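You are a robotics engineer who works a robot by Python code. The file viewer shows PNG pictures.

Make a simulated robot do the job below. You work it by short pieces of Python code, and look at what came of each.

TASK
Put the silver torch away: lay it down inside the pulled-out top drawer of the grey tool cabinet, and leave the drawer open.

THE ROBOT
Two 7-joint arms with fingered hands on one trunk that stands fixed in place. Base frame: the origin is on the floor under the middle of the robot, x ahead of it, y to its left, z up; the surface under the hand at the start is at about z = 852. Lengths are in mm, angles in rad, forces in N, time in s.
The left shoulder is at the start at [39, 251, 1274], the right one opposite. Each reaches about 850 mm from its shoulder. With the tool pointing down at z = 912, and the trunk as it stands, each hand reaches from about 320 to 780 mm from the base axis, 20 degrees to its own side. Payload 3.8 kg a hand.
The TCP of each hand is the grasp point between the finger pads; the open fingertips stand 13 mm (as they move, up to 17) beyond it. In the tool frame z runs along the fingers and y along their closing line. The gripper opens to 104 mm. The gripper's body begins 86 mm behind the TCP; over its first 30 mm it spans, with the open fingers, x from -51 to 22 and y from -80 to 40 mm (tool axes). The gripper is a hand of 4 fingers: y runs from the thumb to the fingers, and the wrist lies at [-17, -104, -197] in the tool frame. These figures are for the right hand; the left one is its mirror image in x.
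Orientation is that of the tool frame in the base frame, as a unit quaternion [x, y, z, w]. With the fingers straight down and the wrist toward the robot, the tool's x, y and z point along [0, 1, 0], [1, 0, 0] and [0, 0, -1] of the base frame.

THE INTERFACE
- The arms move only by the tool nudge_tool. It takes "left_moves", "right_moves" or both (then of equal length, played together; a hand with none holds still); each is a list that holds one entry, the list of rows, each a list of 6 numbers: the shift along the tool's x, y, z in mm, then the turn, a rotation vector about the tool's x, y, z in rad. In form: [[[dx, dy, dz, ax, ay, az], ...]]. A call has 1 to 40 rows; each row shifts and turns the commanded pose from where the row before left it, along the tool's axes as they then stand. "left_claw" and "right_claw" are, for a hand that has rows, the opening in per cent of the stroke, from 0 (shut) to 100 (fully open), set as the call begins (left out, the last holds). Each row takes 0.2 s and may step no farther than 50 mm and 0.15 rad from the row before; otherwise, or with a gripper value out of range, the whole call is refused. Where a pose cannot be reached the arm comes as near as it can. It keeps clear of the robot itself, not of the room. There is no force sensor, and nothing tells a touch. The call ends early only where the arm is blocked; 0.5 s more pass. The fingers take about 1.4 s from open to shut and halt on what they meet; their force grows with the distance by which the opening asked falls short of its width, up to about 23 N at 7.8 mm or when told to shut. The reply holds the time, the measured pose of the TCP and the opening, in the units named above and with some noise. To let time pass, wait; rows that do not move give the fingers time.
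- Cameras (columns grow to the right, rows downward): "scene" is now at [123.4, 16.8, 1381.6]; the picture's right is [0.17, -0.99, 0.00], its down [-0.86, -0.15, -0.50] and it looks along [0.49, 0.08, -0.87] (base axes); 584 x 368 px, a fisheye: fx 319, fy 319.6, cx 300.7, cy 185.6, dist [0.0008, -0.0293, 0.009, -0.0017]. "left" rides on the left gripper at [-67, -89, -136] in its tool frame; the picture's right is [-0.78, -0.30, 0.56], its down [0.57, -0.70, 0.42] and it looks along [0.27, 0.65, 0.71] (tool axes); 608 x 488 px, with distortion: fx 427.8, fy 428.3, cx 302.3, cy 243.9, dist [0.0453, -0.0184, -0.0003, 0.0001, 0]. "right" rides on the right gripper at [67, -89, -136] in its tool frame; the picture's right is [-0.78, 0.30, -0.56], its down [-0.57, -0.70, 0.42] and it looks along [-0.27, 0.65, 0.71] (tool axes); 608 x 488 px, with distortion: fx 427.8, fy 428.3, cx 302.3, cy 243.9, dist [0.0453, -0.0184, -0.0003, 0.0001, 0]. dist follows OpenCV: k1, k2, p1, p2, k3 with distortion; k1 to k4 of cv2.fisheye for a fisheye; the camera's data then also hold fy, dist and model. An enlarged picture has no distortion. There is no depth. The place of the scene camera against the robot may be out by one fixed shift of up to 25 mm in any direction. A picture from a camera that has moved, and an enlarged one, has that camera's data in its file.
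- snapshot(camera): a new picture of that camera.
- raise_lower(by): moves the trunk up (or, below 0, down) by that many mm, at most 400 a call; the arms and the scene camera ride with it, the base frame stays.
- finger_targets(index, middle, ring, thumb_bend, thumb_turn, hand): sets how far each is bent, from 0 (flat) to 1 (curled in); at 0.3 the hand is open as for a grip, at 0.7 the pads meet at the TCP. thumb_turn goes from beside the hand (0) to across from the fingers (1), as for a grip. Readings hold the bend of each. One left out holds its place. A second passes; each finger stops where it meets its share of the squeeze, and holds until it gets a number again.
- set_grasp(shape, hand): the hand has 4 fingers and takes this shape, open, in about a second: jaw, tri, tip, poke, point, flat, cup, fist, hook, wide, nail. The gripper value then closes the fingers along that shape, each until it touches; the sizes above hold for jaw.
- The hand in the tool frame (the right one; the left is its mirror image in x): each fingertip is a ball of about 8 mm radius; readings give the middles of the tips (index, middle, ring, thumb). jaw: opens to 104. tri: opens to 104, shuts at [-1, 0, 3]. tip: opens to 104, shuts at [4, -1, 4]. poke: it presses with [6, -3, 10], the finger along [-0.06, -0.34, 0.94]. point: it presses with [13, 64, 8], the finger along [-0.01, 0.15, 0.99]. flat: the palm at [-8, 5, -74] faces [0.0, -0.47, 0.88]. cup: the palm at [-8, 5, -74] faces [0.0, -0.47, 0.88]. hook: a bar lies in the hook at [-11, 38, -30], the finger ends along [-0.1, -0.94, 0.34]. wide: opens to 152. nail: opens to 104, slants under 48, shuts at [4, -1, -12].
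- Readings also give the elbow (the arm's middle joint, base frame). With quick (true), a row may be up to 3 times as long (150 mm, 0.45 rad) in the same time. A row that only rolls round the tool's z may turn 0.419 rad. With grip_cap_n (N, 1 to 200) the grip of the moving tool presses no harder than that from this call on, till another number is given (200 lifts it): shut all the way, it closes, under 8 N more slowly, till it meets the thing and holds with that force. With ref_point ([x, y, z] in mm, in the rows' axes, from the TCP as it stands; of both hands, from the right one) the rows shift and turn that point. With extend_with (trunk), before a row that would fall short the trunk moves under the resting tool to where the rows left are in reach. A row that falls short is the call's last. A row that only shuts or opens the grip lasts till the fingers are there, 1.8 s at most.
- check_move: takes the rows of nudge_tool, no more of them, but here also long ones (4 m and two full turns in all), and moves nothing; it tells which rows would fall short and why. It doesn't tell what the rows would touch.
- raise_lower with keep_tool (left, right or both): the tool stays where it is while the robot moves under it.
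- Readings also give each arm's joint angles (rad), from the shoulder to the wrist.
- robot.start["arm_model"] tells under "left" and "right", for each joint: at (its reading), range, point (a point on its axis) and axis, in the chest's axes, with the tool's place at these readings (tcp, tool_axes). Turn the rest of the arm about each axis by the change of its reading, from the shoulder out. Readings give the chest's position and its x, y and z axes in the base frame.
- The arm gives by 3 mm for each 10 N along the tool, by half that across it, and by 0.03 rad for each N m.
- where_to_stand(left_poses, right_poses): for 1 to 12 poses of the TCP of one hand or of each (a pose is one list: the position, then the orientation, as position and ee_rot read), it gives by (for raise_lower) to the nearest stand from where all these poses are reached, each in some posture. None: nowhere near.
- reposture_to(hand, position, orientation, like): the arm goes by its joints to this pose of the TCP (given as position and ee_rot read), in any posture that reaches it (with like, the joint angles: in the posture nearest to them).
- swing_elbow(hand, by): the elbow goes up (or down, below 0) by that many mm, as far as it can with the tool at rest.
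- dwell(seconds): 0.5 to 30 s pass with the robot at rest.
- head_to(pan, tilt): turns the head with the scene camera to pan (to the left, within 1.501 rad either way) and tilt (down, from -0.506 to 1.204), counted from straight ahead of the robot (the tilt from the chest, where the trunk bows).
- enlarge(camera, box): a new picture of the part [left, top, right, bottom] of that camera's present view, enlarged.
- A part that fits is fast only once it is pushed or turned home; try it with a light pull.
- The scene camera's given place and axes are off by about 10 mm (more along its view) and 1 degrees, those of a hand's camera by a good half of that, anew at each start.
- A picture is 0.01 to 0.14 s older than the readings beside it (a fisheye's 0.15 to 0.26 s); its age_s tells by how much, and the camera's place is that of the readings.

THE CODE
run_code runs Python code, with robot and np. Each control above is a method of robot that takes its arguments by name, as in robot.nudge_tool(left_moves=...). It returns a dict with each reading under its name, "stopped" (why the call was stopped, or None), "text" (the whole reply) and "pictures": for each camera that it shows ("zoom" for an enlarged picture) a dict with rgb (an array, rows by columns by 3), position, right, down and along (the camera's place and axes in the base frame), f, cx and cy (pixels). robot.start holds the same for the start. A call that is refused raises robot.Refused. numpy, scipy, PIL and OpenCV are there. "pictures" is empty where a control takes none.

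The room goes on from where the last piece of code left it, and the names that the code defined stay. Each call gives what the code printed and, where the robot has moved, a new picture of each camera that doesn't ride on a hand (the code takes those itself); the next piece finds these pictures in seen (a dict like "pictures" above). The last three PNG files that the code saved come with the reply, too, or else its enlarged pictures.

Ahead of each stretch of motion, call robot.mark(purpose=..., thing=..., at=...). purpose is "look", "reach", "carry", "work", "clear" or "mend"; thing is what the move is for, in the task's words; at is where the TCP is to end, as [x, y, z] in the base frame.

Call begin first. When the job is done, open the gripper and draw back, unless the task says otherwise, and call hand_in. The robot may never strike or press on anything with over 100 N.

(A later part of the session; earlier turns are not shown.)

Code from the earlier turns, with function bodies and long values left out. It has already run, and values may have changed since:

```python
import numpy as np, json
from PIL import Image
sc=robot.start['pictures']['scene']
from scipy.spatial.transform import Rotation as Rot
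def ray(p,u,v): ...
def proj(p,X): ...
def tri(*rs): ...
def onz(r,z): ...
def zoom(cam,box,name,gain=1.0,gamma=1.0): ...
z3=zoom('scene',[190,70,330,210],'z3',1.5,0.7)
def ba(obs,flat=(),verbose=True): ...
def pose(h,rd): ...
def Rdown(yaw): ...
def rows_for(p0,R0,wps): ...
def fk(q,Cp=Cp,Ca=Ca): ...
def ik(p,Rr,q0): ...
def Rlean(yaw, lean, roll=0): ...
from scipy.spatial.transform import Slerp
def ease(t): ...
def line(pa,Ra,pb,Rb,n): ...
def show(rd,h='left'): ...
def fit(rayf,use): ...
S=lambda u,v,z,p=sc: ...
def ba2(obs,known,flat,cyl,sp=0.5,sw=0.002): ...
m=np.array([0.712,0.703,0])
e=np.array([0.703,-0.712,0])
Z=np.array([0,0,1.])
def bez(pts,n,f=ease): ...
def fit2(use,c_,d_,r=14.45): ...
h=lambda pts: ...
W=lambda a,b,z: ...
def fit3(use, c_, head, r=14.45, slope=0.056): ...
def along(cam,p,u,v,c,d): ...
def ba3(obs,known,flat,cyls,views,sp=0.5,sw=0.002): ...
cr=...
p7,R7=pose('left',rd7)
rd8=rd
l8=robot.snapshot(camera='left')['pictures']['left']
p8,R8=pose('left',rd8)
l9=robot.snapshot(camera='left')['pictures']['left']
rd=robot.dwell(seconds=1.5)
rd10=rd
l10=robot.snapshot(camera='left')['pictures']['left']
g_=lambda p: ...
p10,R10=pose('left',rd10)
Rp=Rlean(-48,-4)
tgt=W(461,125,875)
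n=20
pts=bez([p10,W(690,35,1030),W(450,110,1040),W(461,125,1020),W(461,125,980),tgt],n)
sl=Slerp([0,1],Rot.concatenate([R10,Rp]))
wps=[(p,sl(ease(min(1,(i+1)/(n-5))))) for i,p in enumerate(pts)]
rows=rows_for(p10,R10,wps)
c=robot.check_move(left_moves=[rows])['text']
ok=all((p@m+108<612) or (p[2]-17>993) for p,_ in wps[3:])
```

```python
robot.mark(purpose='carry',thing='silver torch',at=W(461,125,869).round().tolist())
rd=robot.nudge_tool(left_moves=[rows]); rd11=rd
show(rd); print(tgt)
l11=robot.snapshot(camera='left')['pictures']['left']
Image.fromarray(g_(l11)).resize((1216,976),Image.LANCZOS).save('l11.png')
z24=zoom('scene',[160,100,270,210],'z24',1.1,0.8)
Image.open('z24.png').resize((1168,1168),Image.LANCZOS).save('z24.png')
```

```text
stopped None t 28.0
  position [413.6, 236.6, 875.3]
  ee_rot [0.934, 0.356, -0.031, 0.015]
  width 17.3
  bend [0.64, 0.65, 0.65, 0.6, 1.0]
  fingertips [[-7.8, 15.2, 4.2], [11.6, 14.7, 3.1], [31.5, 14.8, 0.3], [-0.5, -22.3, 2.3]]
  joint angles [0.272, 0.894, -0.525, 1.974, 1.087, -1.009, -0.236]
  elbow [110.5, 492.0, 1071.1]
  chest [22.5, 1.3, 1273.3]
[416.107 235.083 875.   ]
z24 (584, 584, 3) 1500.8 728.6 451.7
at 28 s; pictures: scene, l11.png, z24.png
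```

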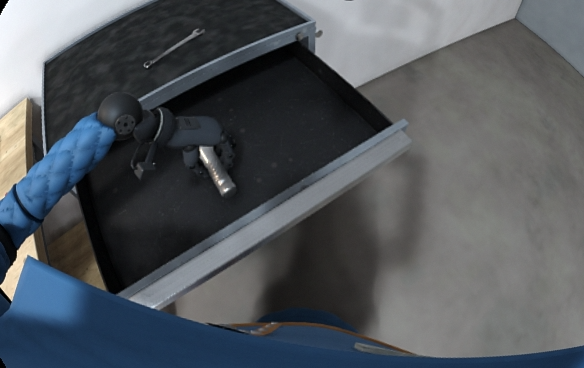

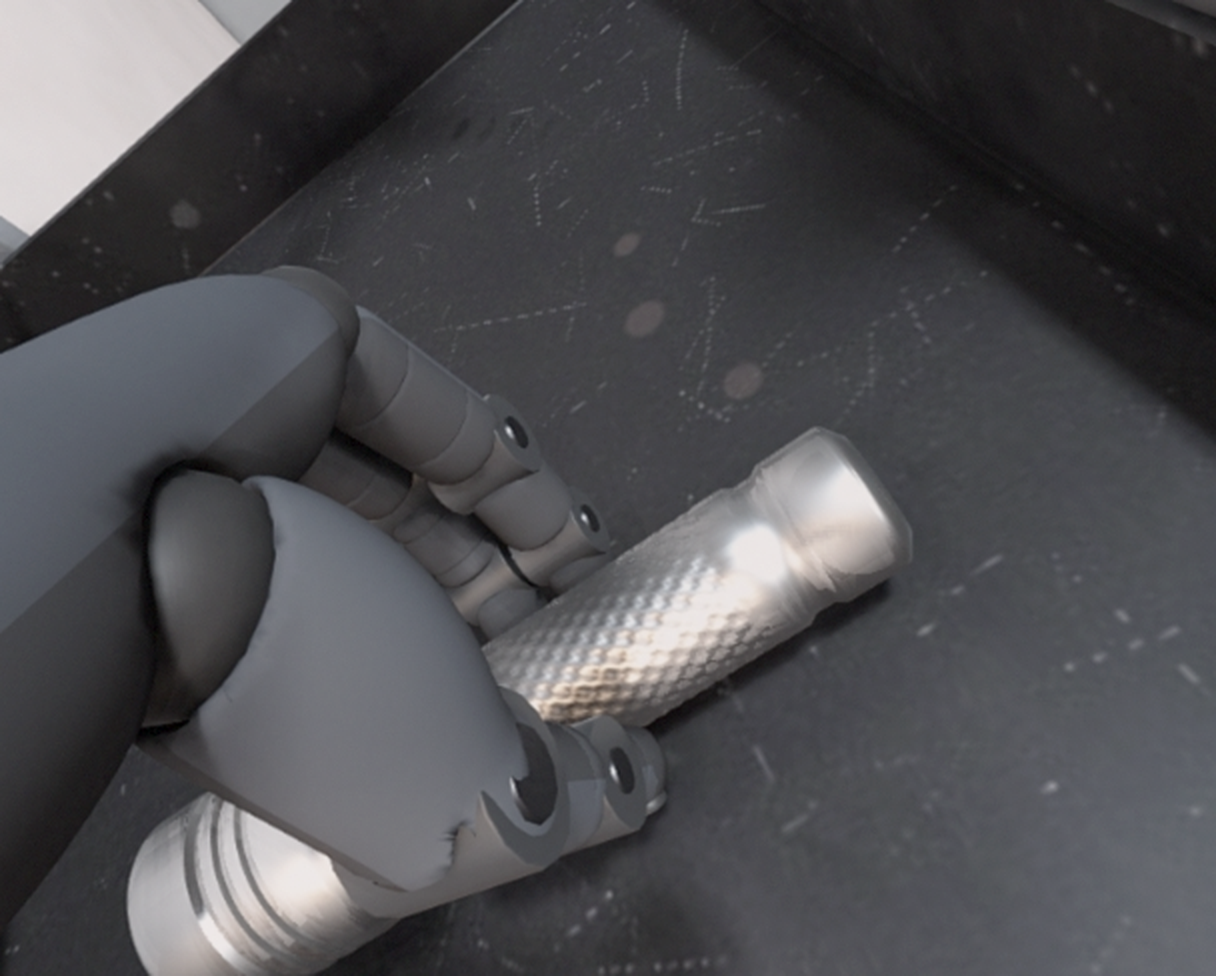

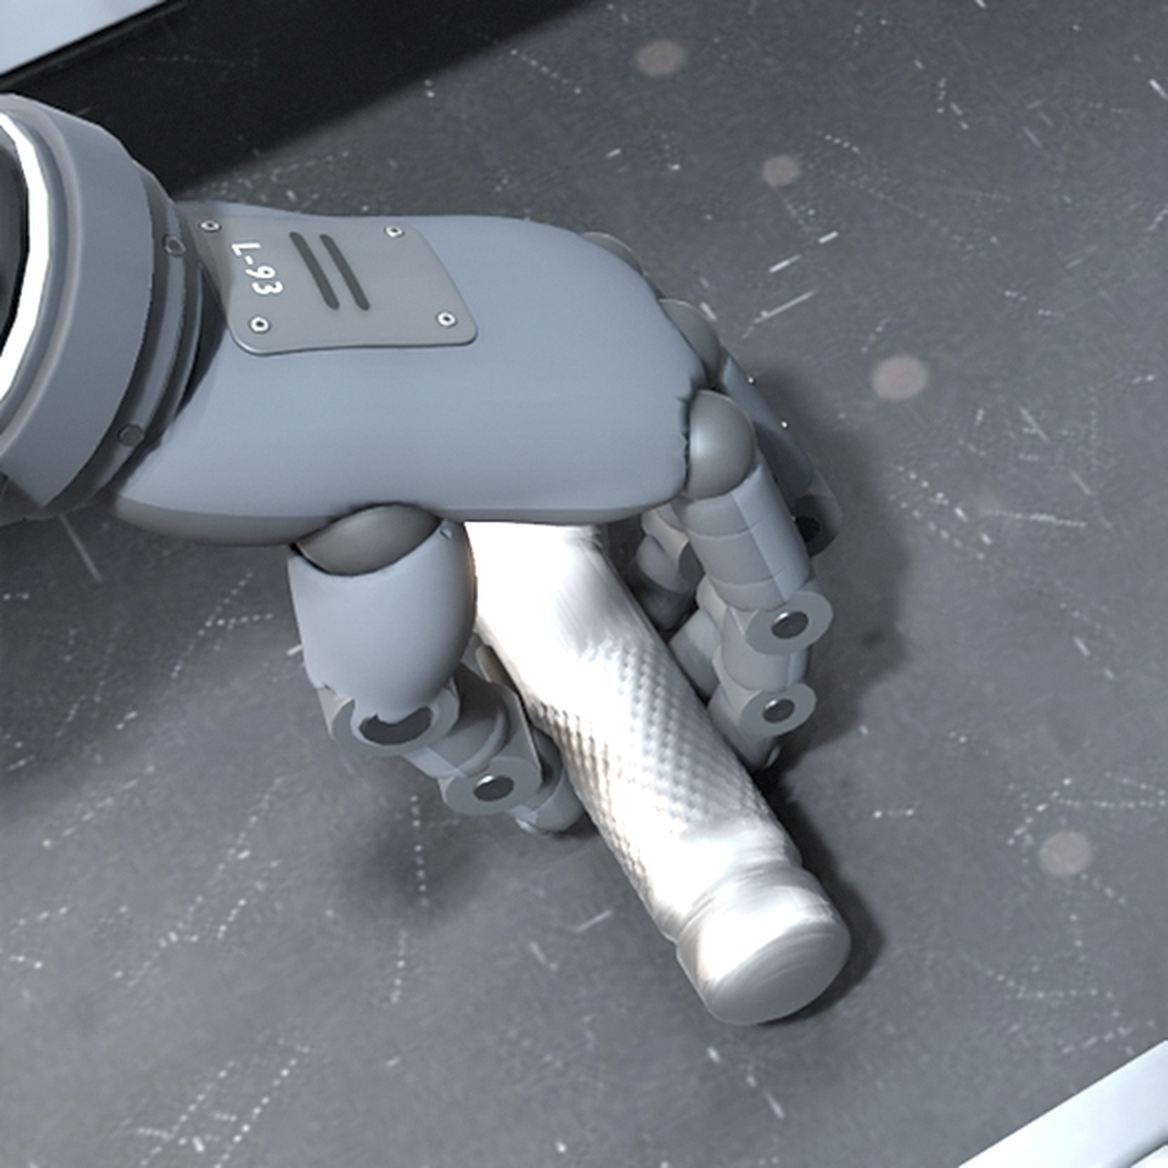

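```python
def crl(p,u,v):
    o,d=ray(p,u,v); B=np.stack([p['right'],p['down'],p['along']],1); w=np.radians([-0.14,0.33,-0.53]); dc=B.T@d; dd=B@(dc+np.cross(w,dc))
    return o+B@np.array([0.8,-2.3,-0.7]),dd/np.linalg.norm(dd)
print(tri(crl(l11,742/2-.25,380/2-.25),cr('s',z3,306,465)),tri(crl(l11,644/2-.25,319/2-.25),cr('s',z3,365,407.5)))
p11,R11=pose('left',rd11)
dn=p11.copy(); dn[2]=869.0
robot.mark(purpose='carry',thing='silver torch',at=dn.round().tolist())
rd=robot.nudge_tool(left_moves=[rows_for(p11,R11,line(p11,R11,dn,R11,3))]); rd12=rd
show(rd)
l12=robot.snapshot(camera='left')['pictures']['left']
Image.fromarray(np.hstack([g_(l11),g_(l12)])).save('cmp.png')
z25=zoom('scene',[160,100,270,210],'z25',1.1,0.8)
```

```text
(array([412.3, 152.2, 855.1]), [0.0, 0.0]) (array([450.3, 130.8, 854.6]), [0.1, 0.1])
stopped None t 29.0
  position [415.1, 235.2, 869.4]
  ee_rot [0.934, 0.356, -0.031, 0.015]
  width 17.3
  bend [0.64, 0.65, 0.65, 0.6, 1.0]
  fingertips [[-7.8, 15.2, 4.2], [11.6, 14.7, 3.1], [31.5, 14.8, 0.3], [-0.5, -22.3, 2.3]]
  joint angles [0.269, 0.89, -0.529, 1.96, 1.086, -1.0, -0.246]
  elbow [112.2, 492.9, 1071.8]
  chest [22.5, 1.3, 1273.3]
z25 (584, 584, 3) 1500.8 728.6 451.7
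at 29 s; pictures: scene, cmp.png, z25.png
```

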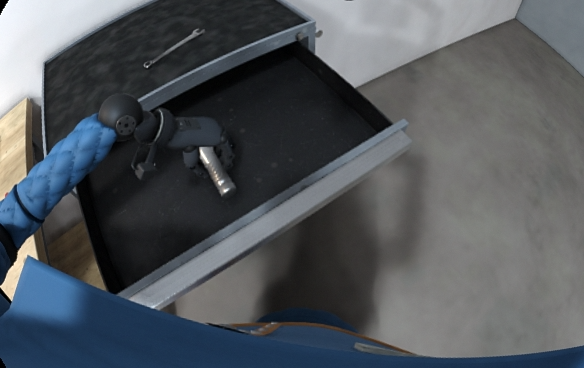

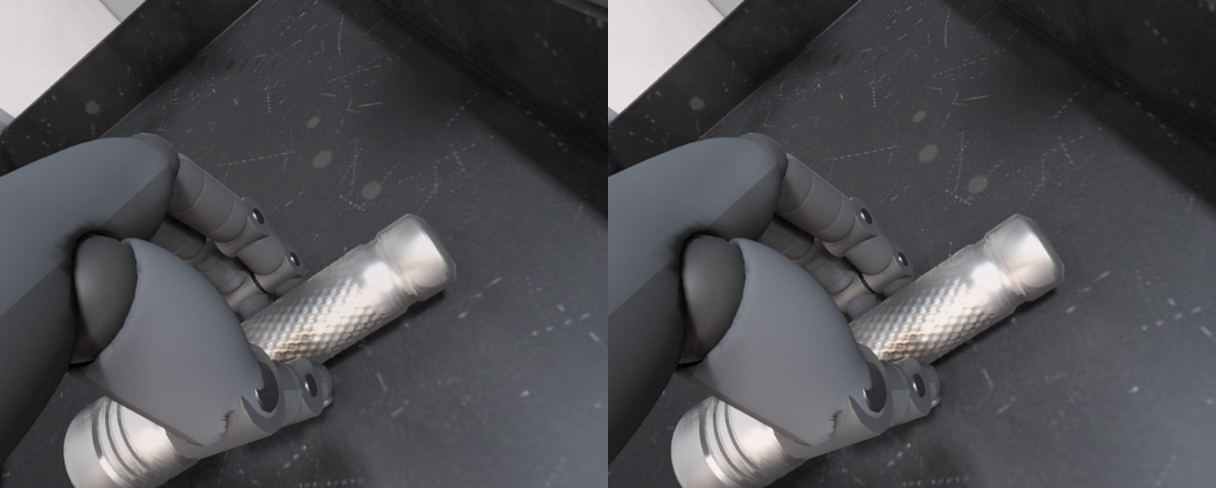

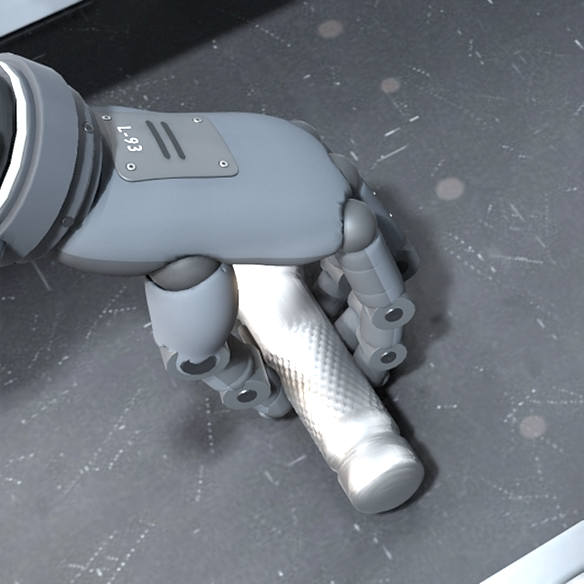

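```python
p12,R12=pose('left',rd12)
end=p12+Z*230-e*70
wps=[(p12,R12)]*4+[(p,R12) for p in bez([p12,p12+Z*130,p12+Z*190-e*10,end],10)]
rows=rows_for(p12,R12,wps)
c=robot.check_move(left_moves=[rows])['text']; print(c); assert 'every row is in reach' in c
robot.mark(purpose='clear',thing='silver torch',at=end.round().tolist())
rd=robot.nudge_tool(left_moves=[rows],left_claw=65); rd13=rd
show(rd)
l13=robot.snapshot(camera='left')['pictures']['left']
Image.fromarray(g_(l13)).resize((1216,976),Image.LANCZOS).save('l13.png')
z26=zoom('scene',[130,70,310,230],'z26',1.0,0.8)
```

```text
every row is in reach
left fingertips at the last pose, as now bent (base frame): [[370.0, 267.0, 1096.0], [384.0, 280.0, 1095.0], [399.0, 293.0, 1097.0], [351.0, 300.0, 1096.0]]
stopped None t 33.9
  position [366.0, 283.8, 1099.4]
  ee_rot [0.934, 0.356, -0.031, 0.015]
  width 65.0
  bend [0.44, 0.44, 0.44, 0.46, 0.99]
  fingertips [[-10.5, 40.8, 3.5], [10.8, 42.1, 3.9], [32.9, 40.3, 0.7], [-1.0, -42.0, 3.2]]
  joint angles [0.372, 1.297, -0.105, 2.309, 1.614, -1.264, -0.03]
  elbow [95.6, 562.0, 1199.6]
  chest [22.1, 1.5, 1273.4]
z26 (584, 584, 3) 886.8 556.9 411.0
at 34 s; pictures: scene, l13.png, z26.png
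```

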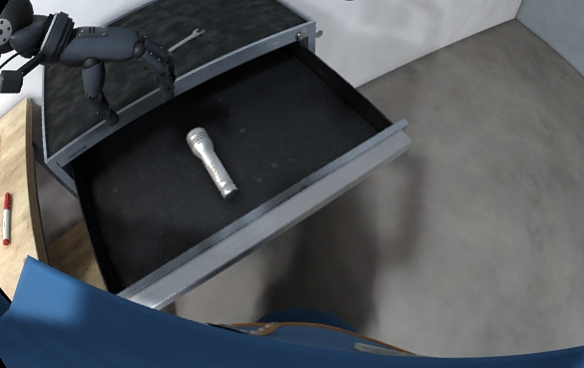

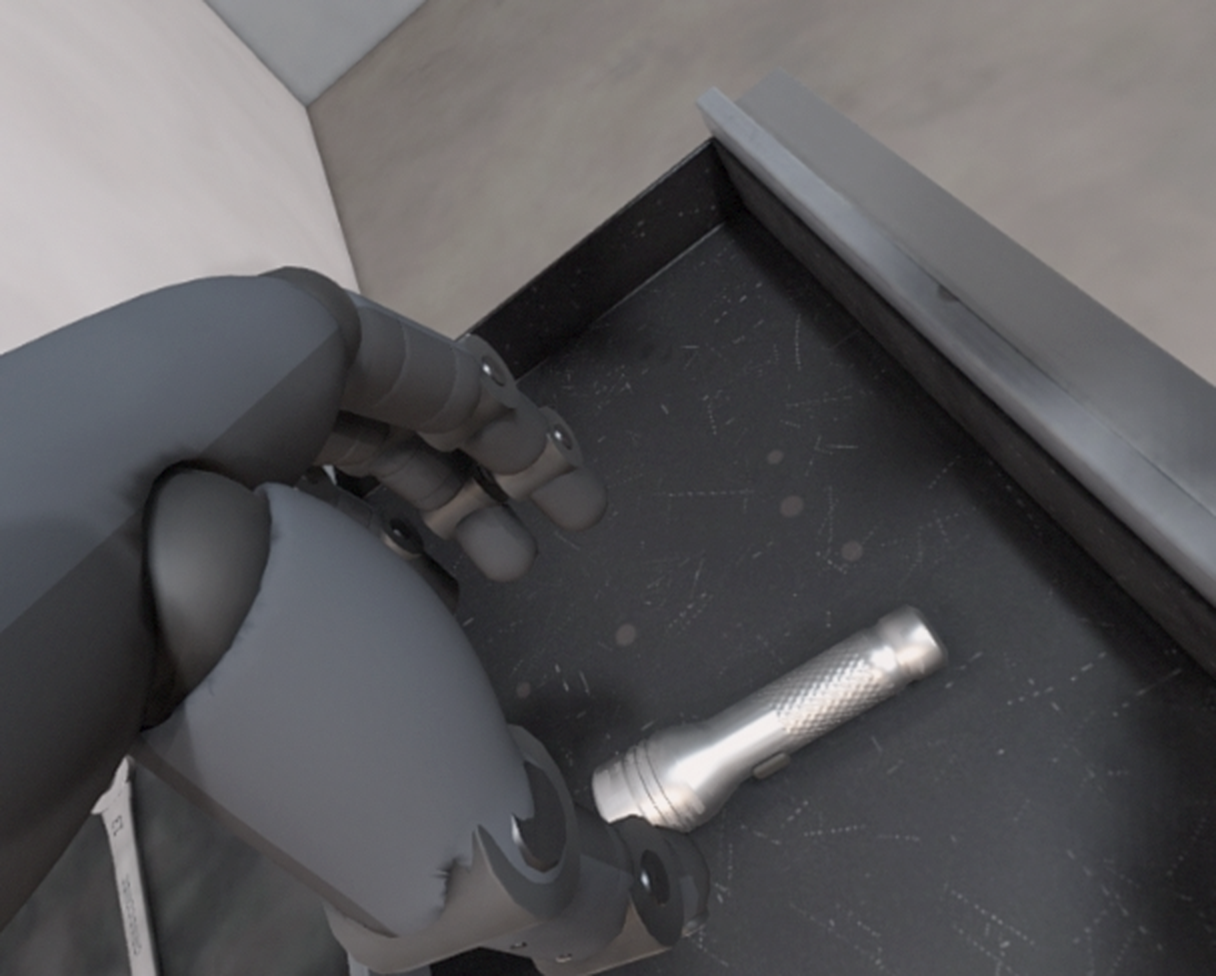

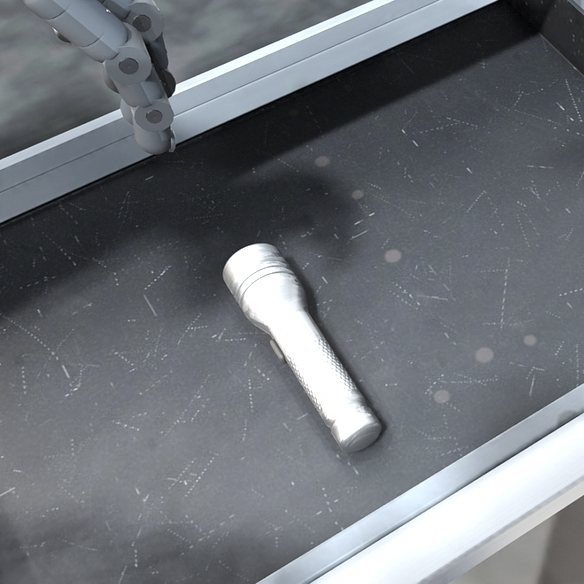

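```python
s2=robot.snapshot(camera='scene'); print(s2.get('time_s'))
a=sc['rgb'].mean(2); b=s2['pictures']['scene']['rgb'].mean(2)
Image.fromarray(np.dstack([a,b,b]).astype(np.uint8)).resize((1168,736),Image.LANCZOS).save('diff.png')
z27=zoom('scene',[130,70,310,230],'z27',1.0,0.8)
for z in (z26,z27):
    k=(z['rgb'].mean(2)>200); k[:230]=0; k[470:]=0; k[:,:200]=0; k[:,400:]=0; print(np.argwhere(k).mean(0).round(1))
```

```text
None
z27 (584, 584, 3) 886.8 556.9 411.0
[336.6 295.6]
[336.6 295.6]
at 34 s; pictures: diff.png, z27.png
```

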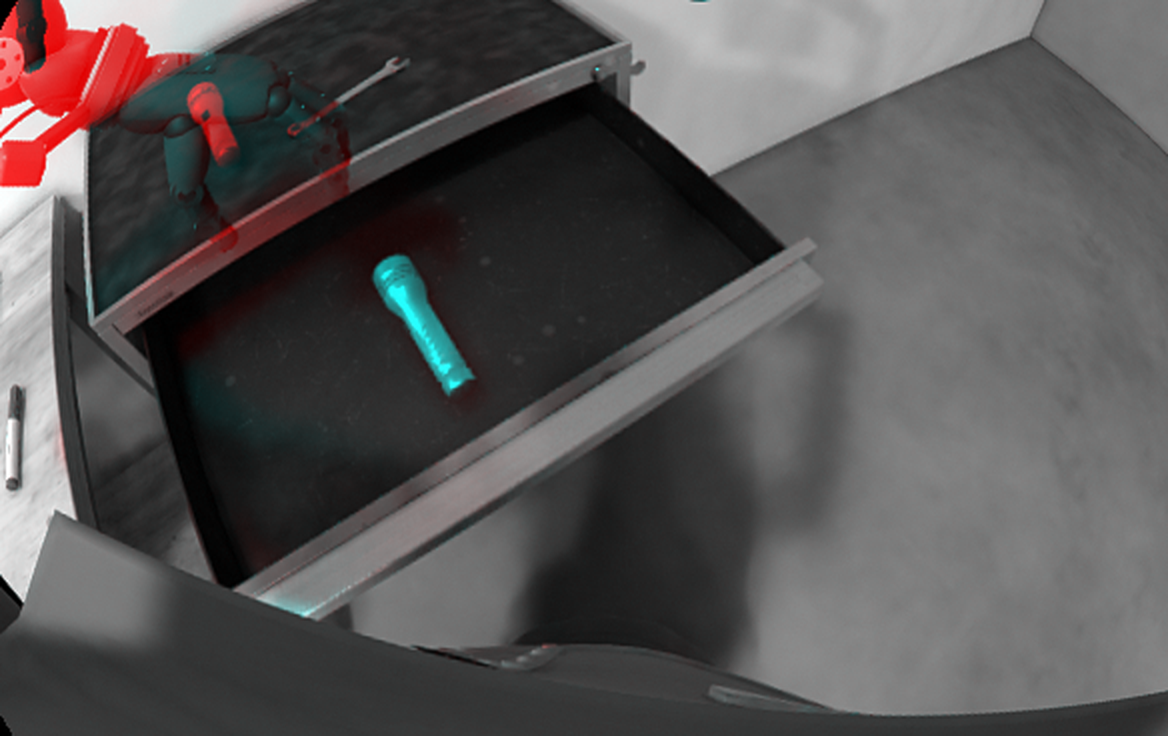

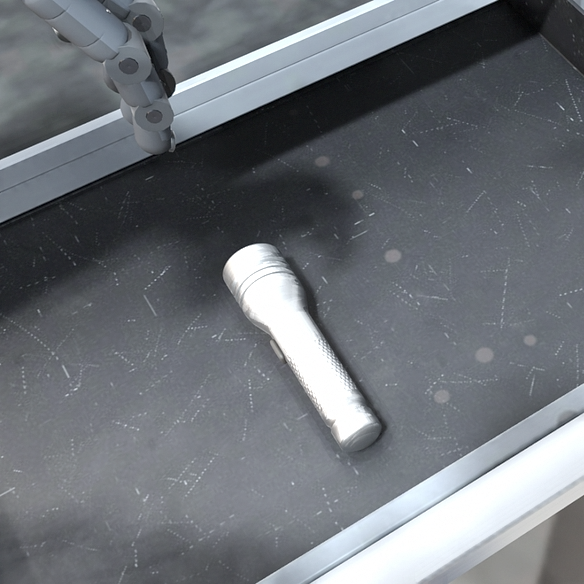

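Request:
hand_in()

```text
Handed in.
```

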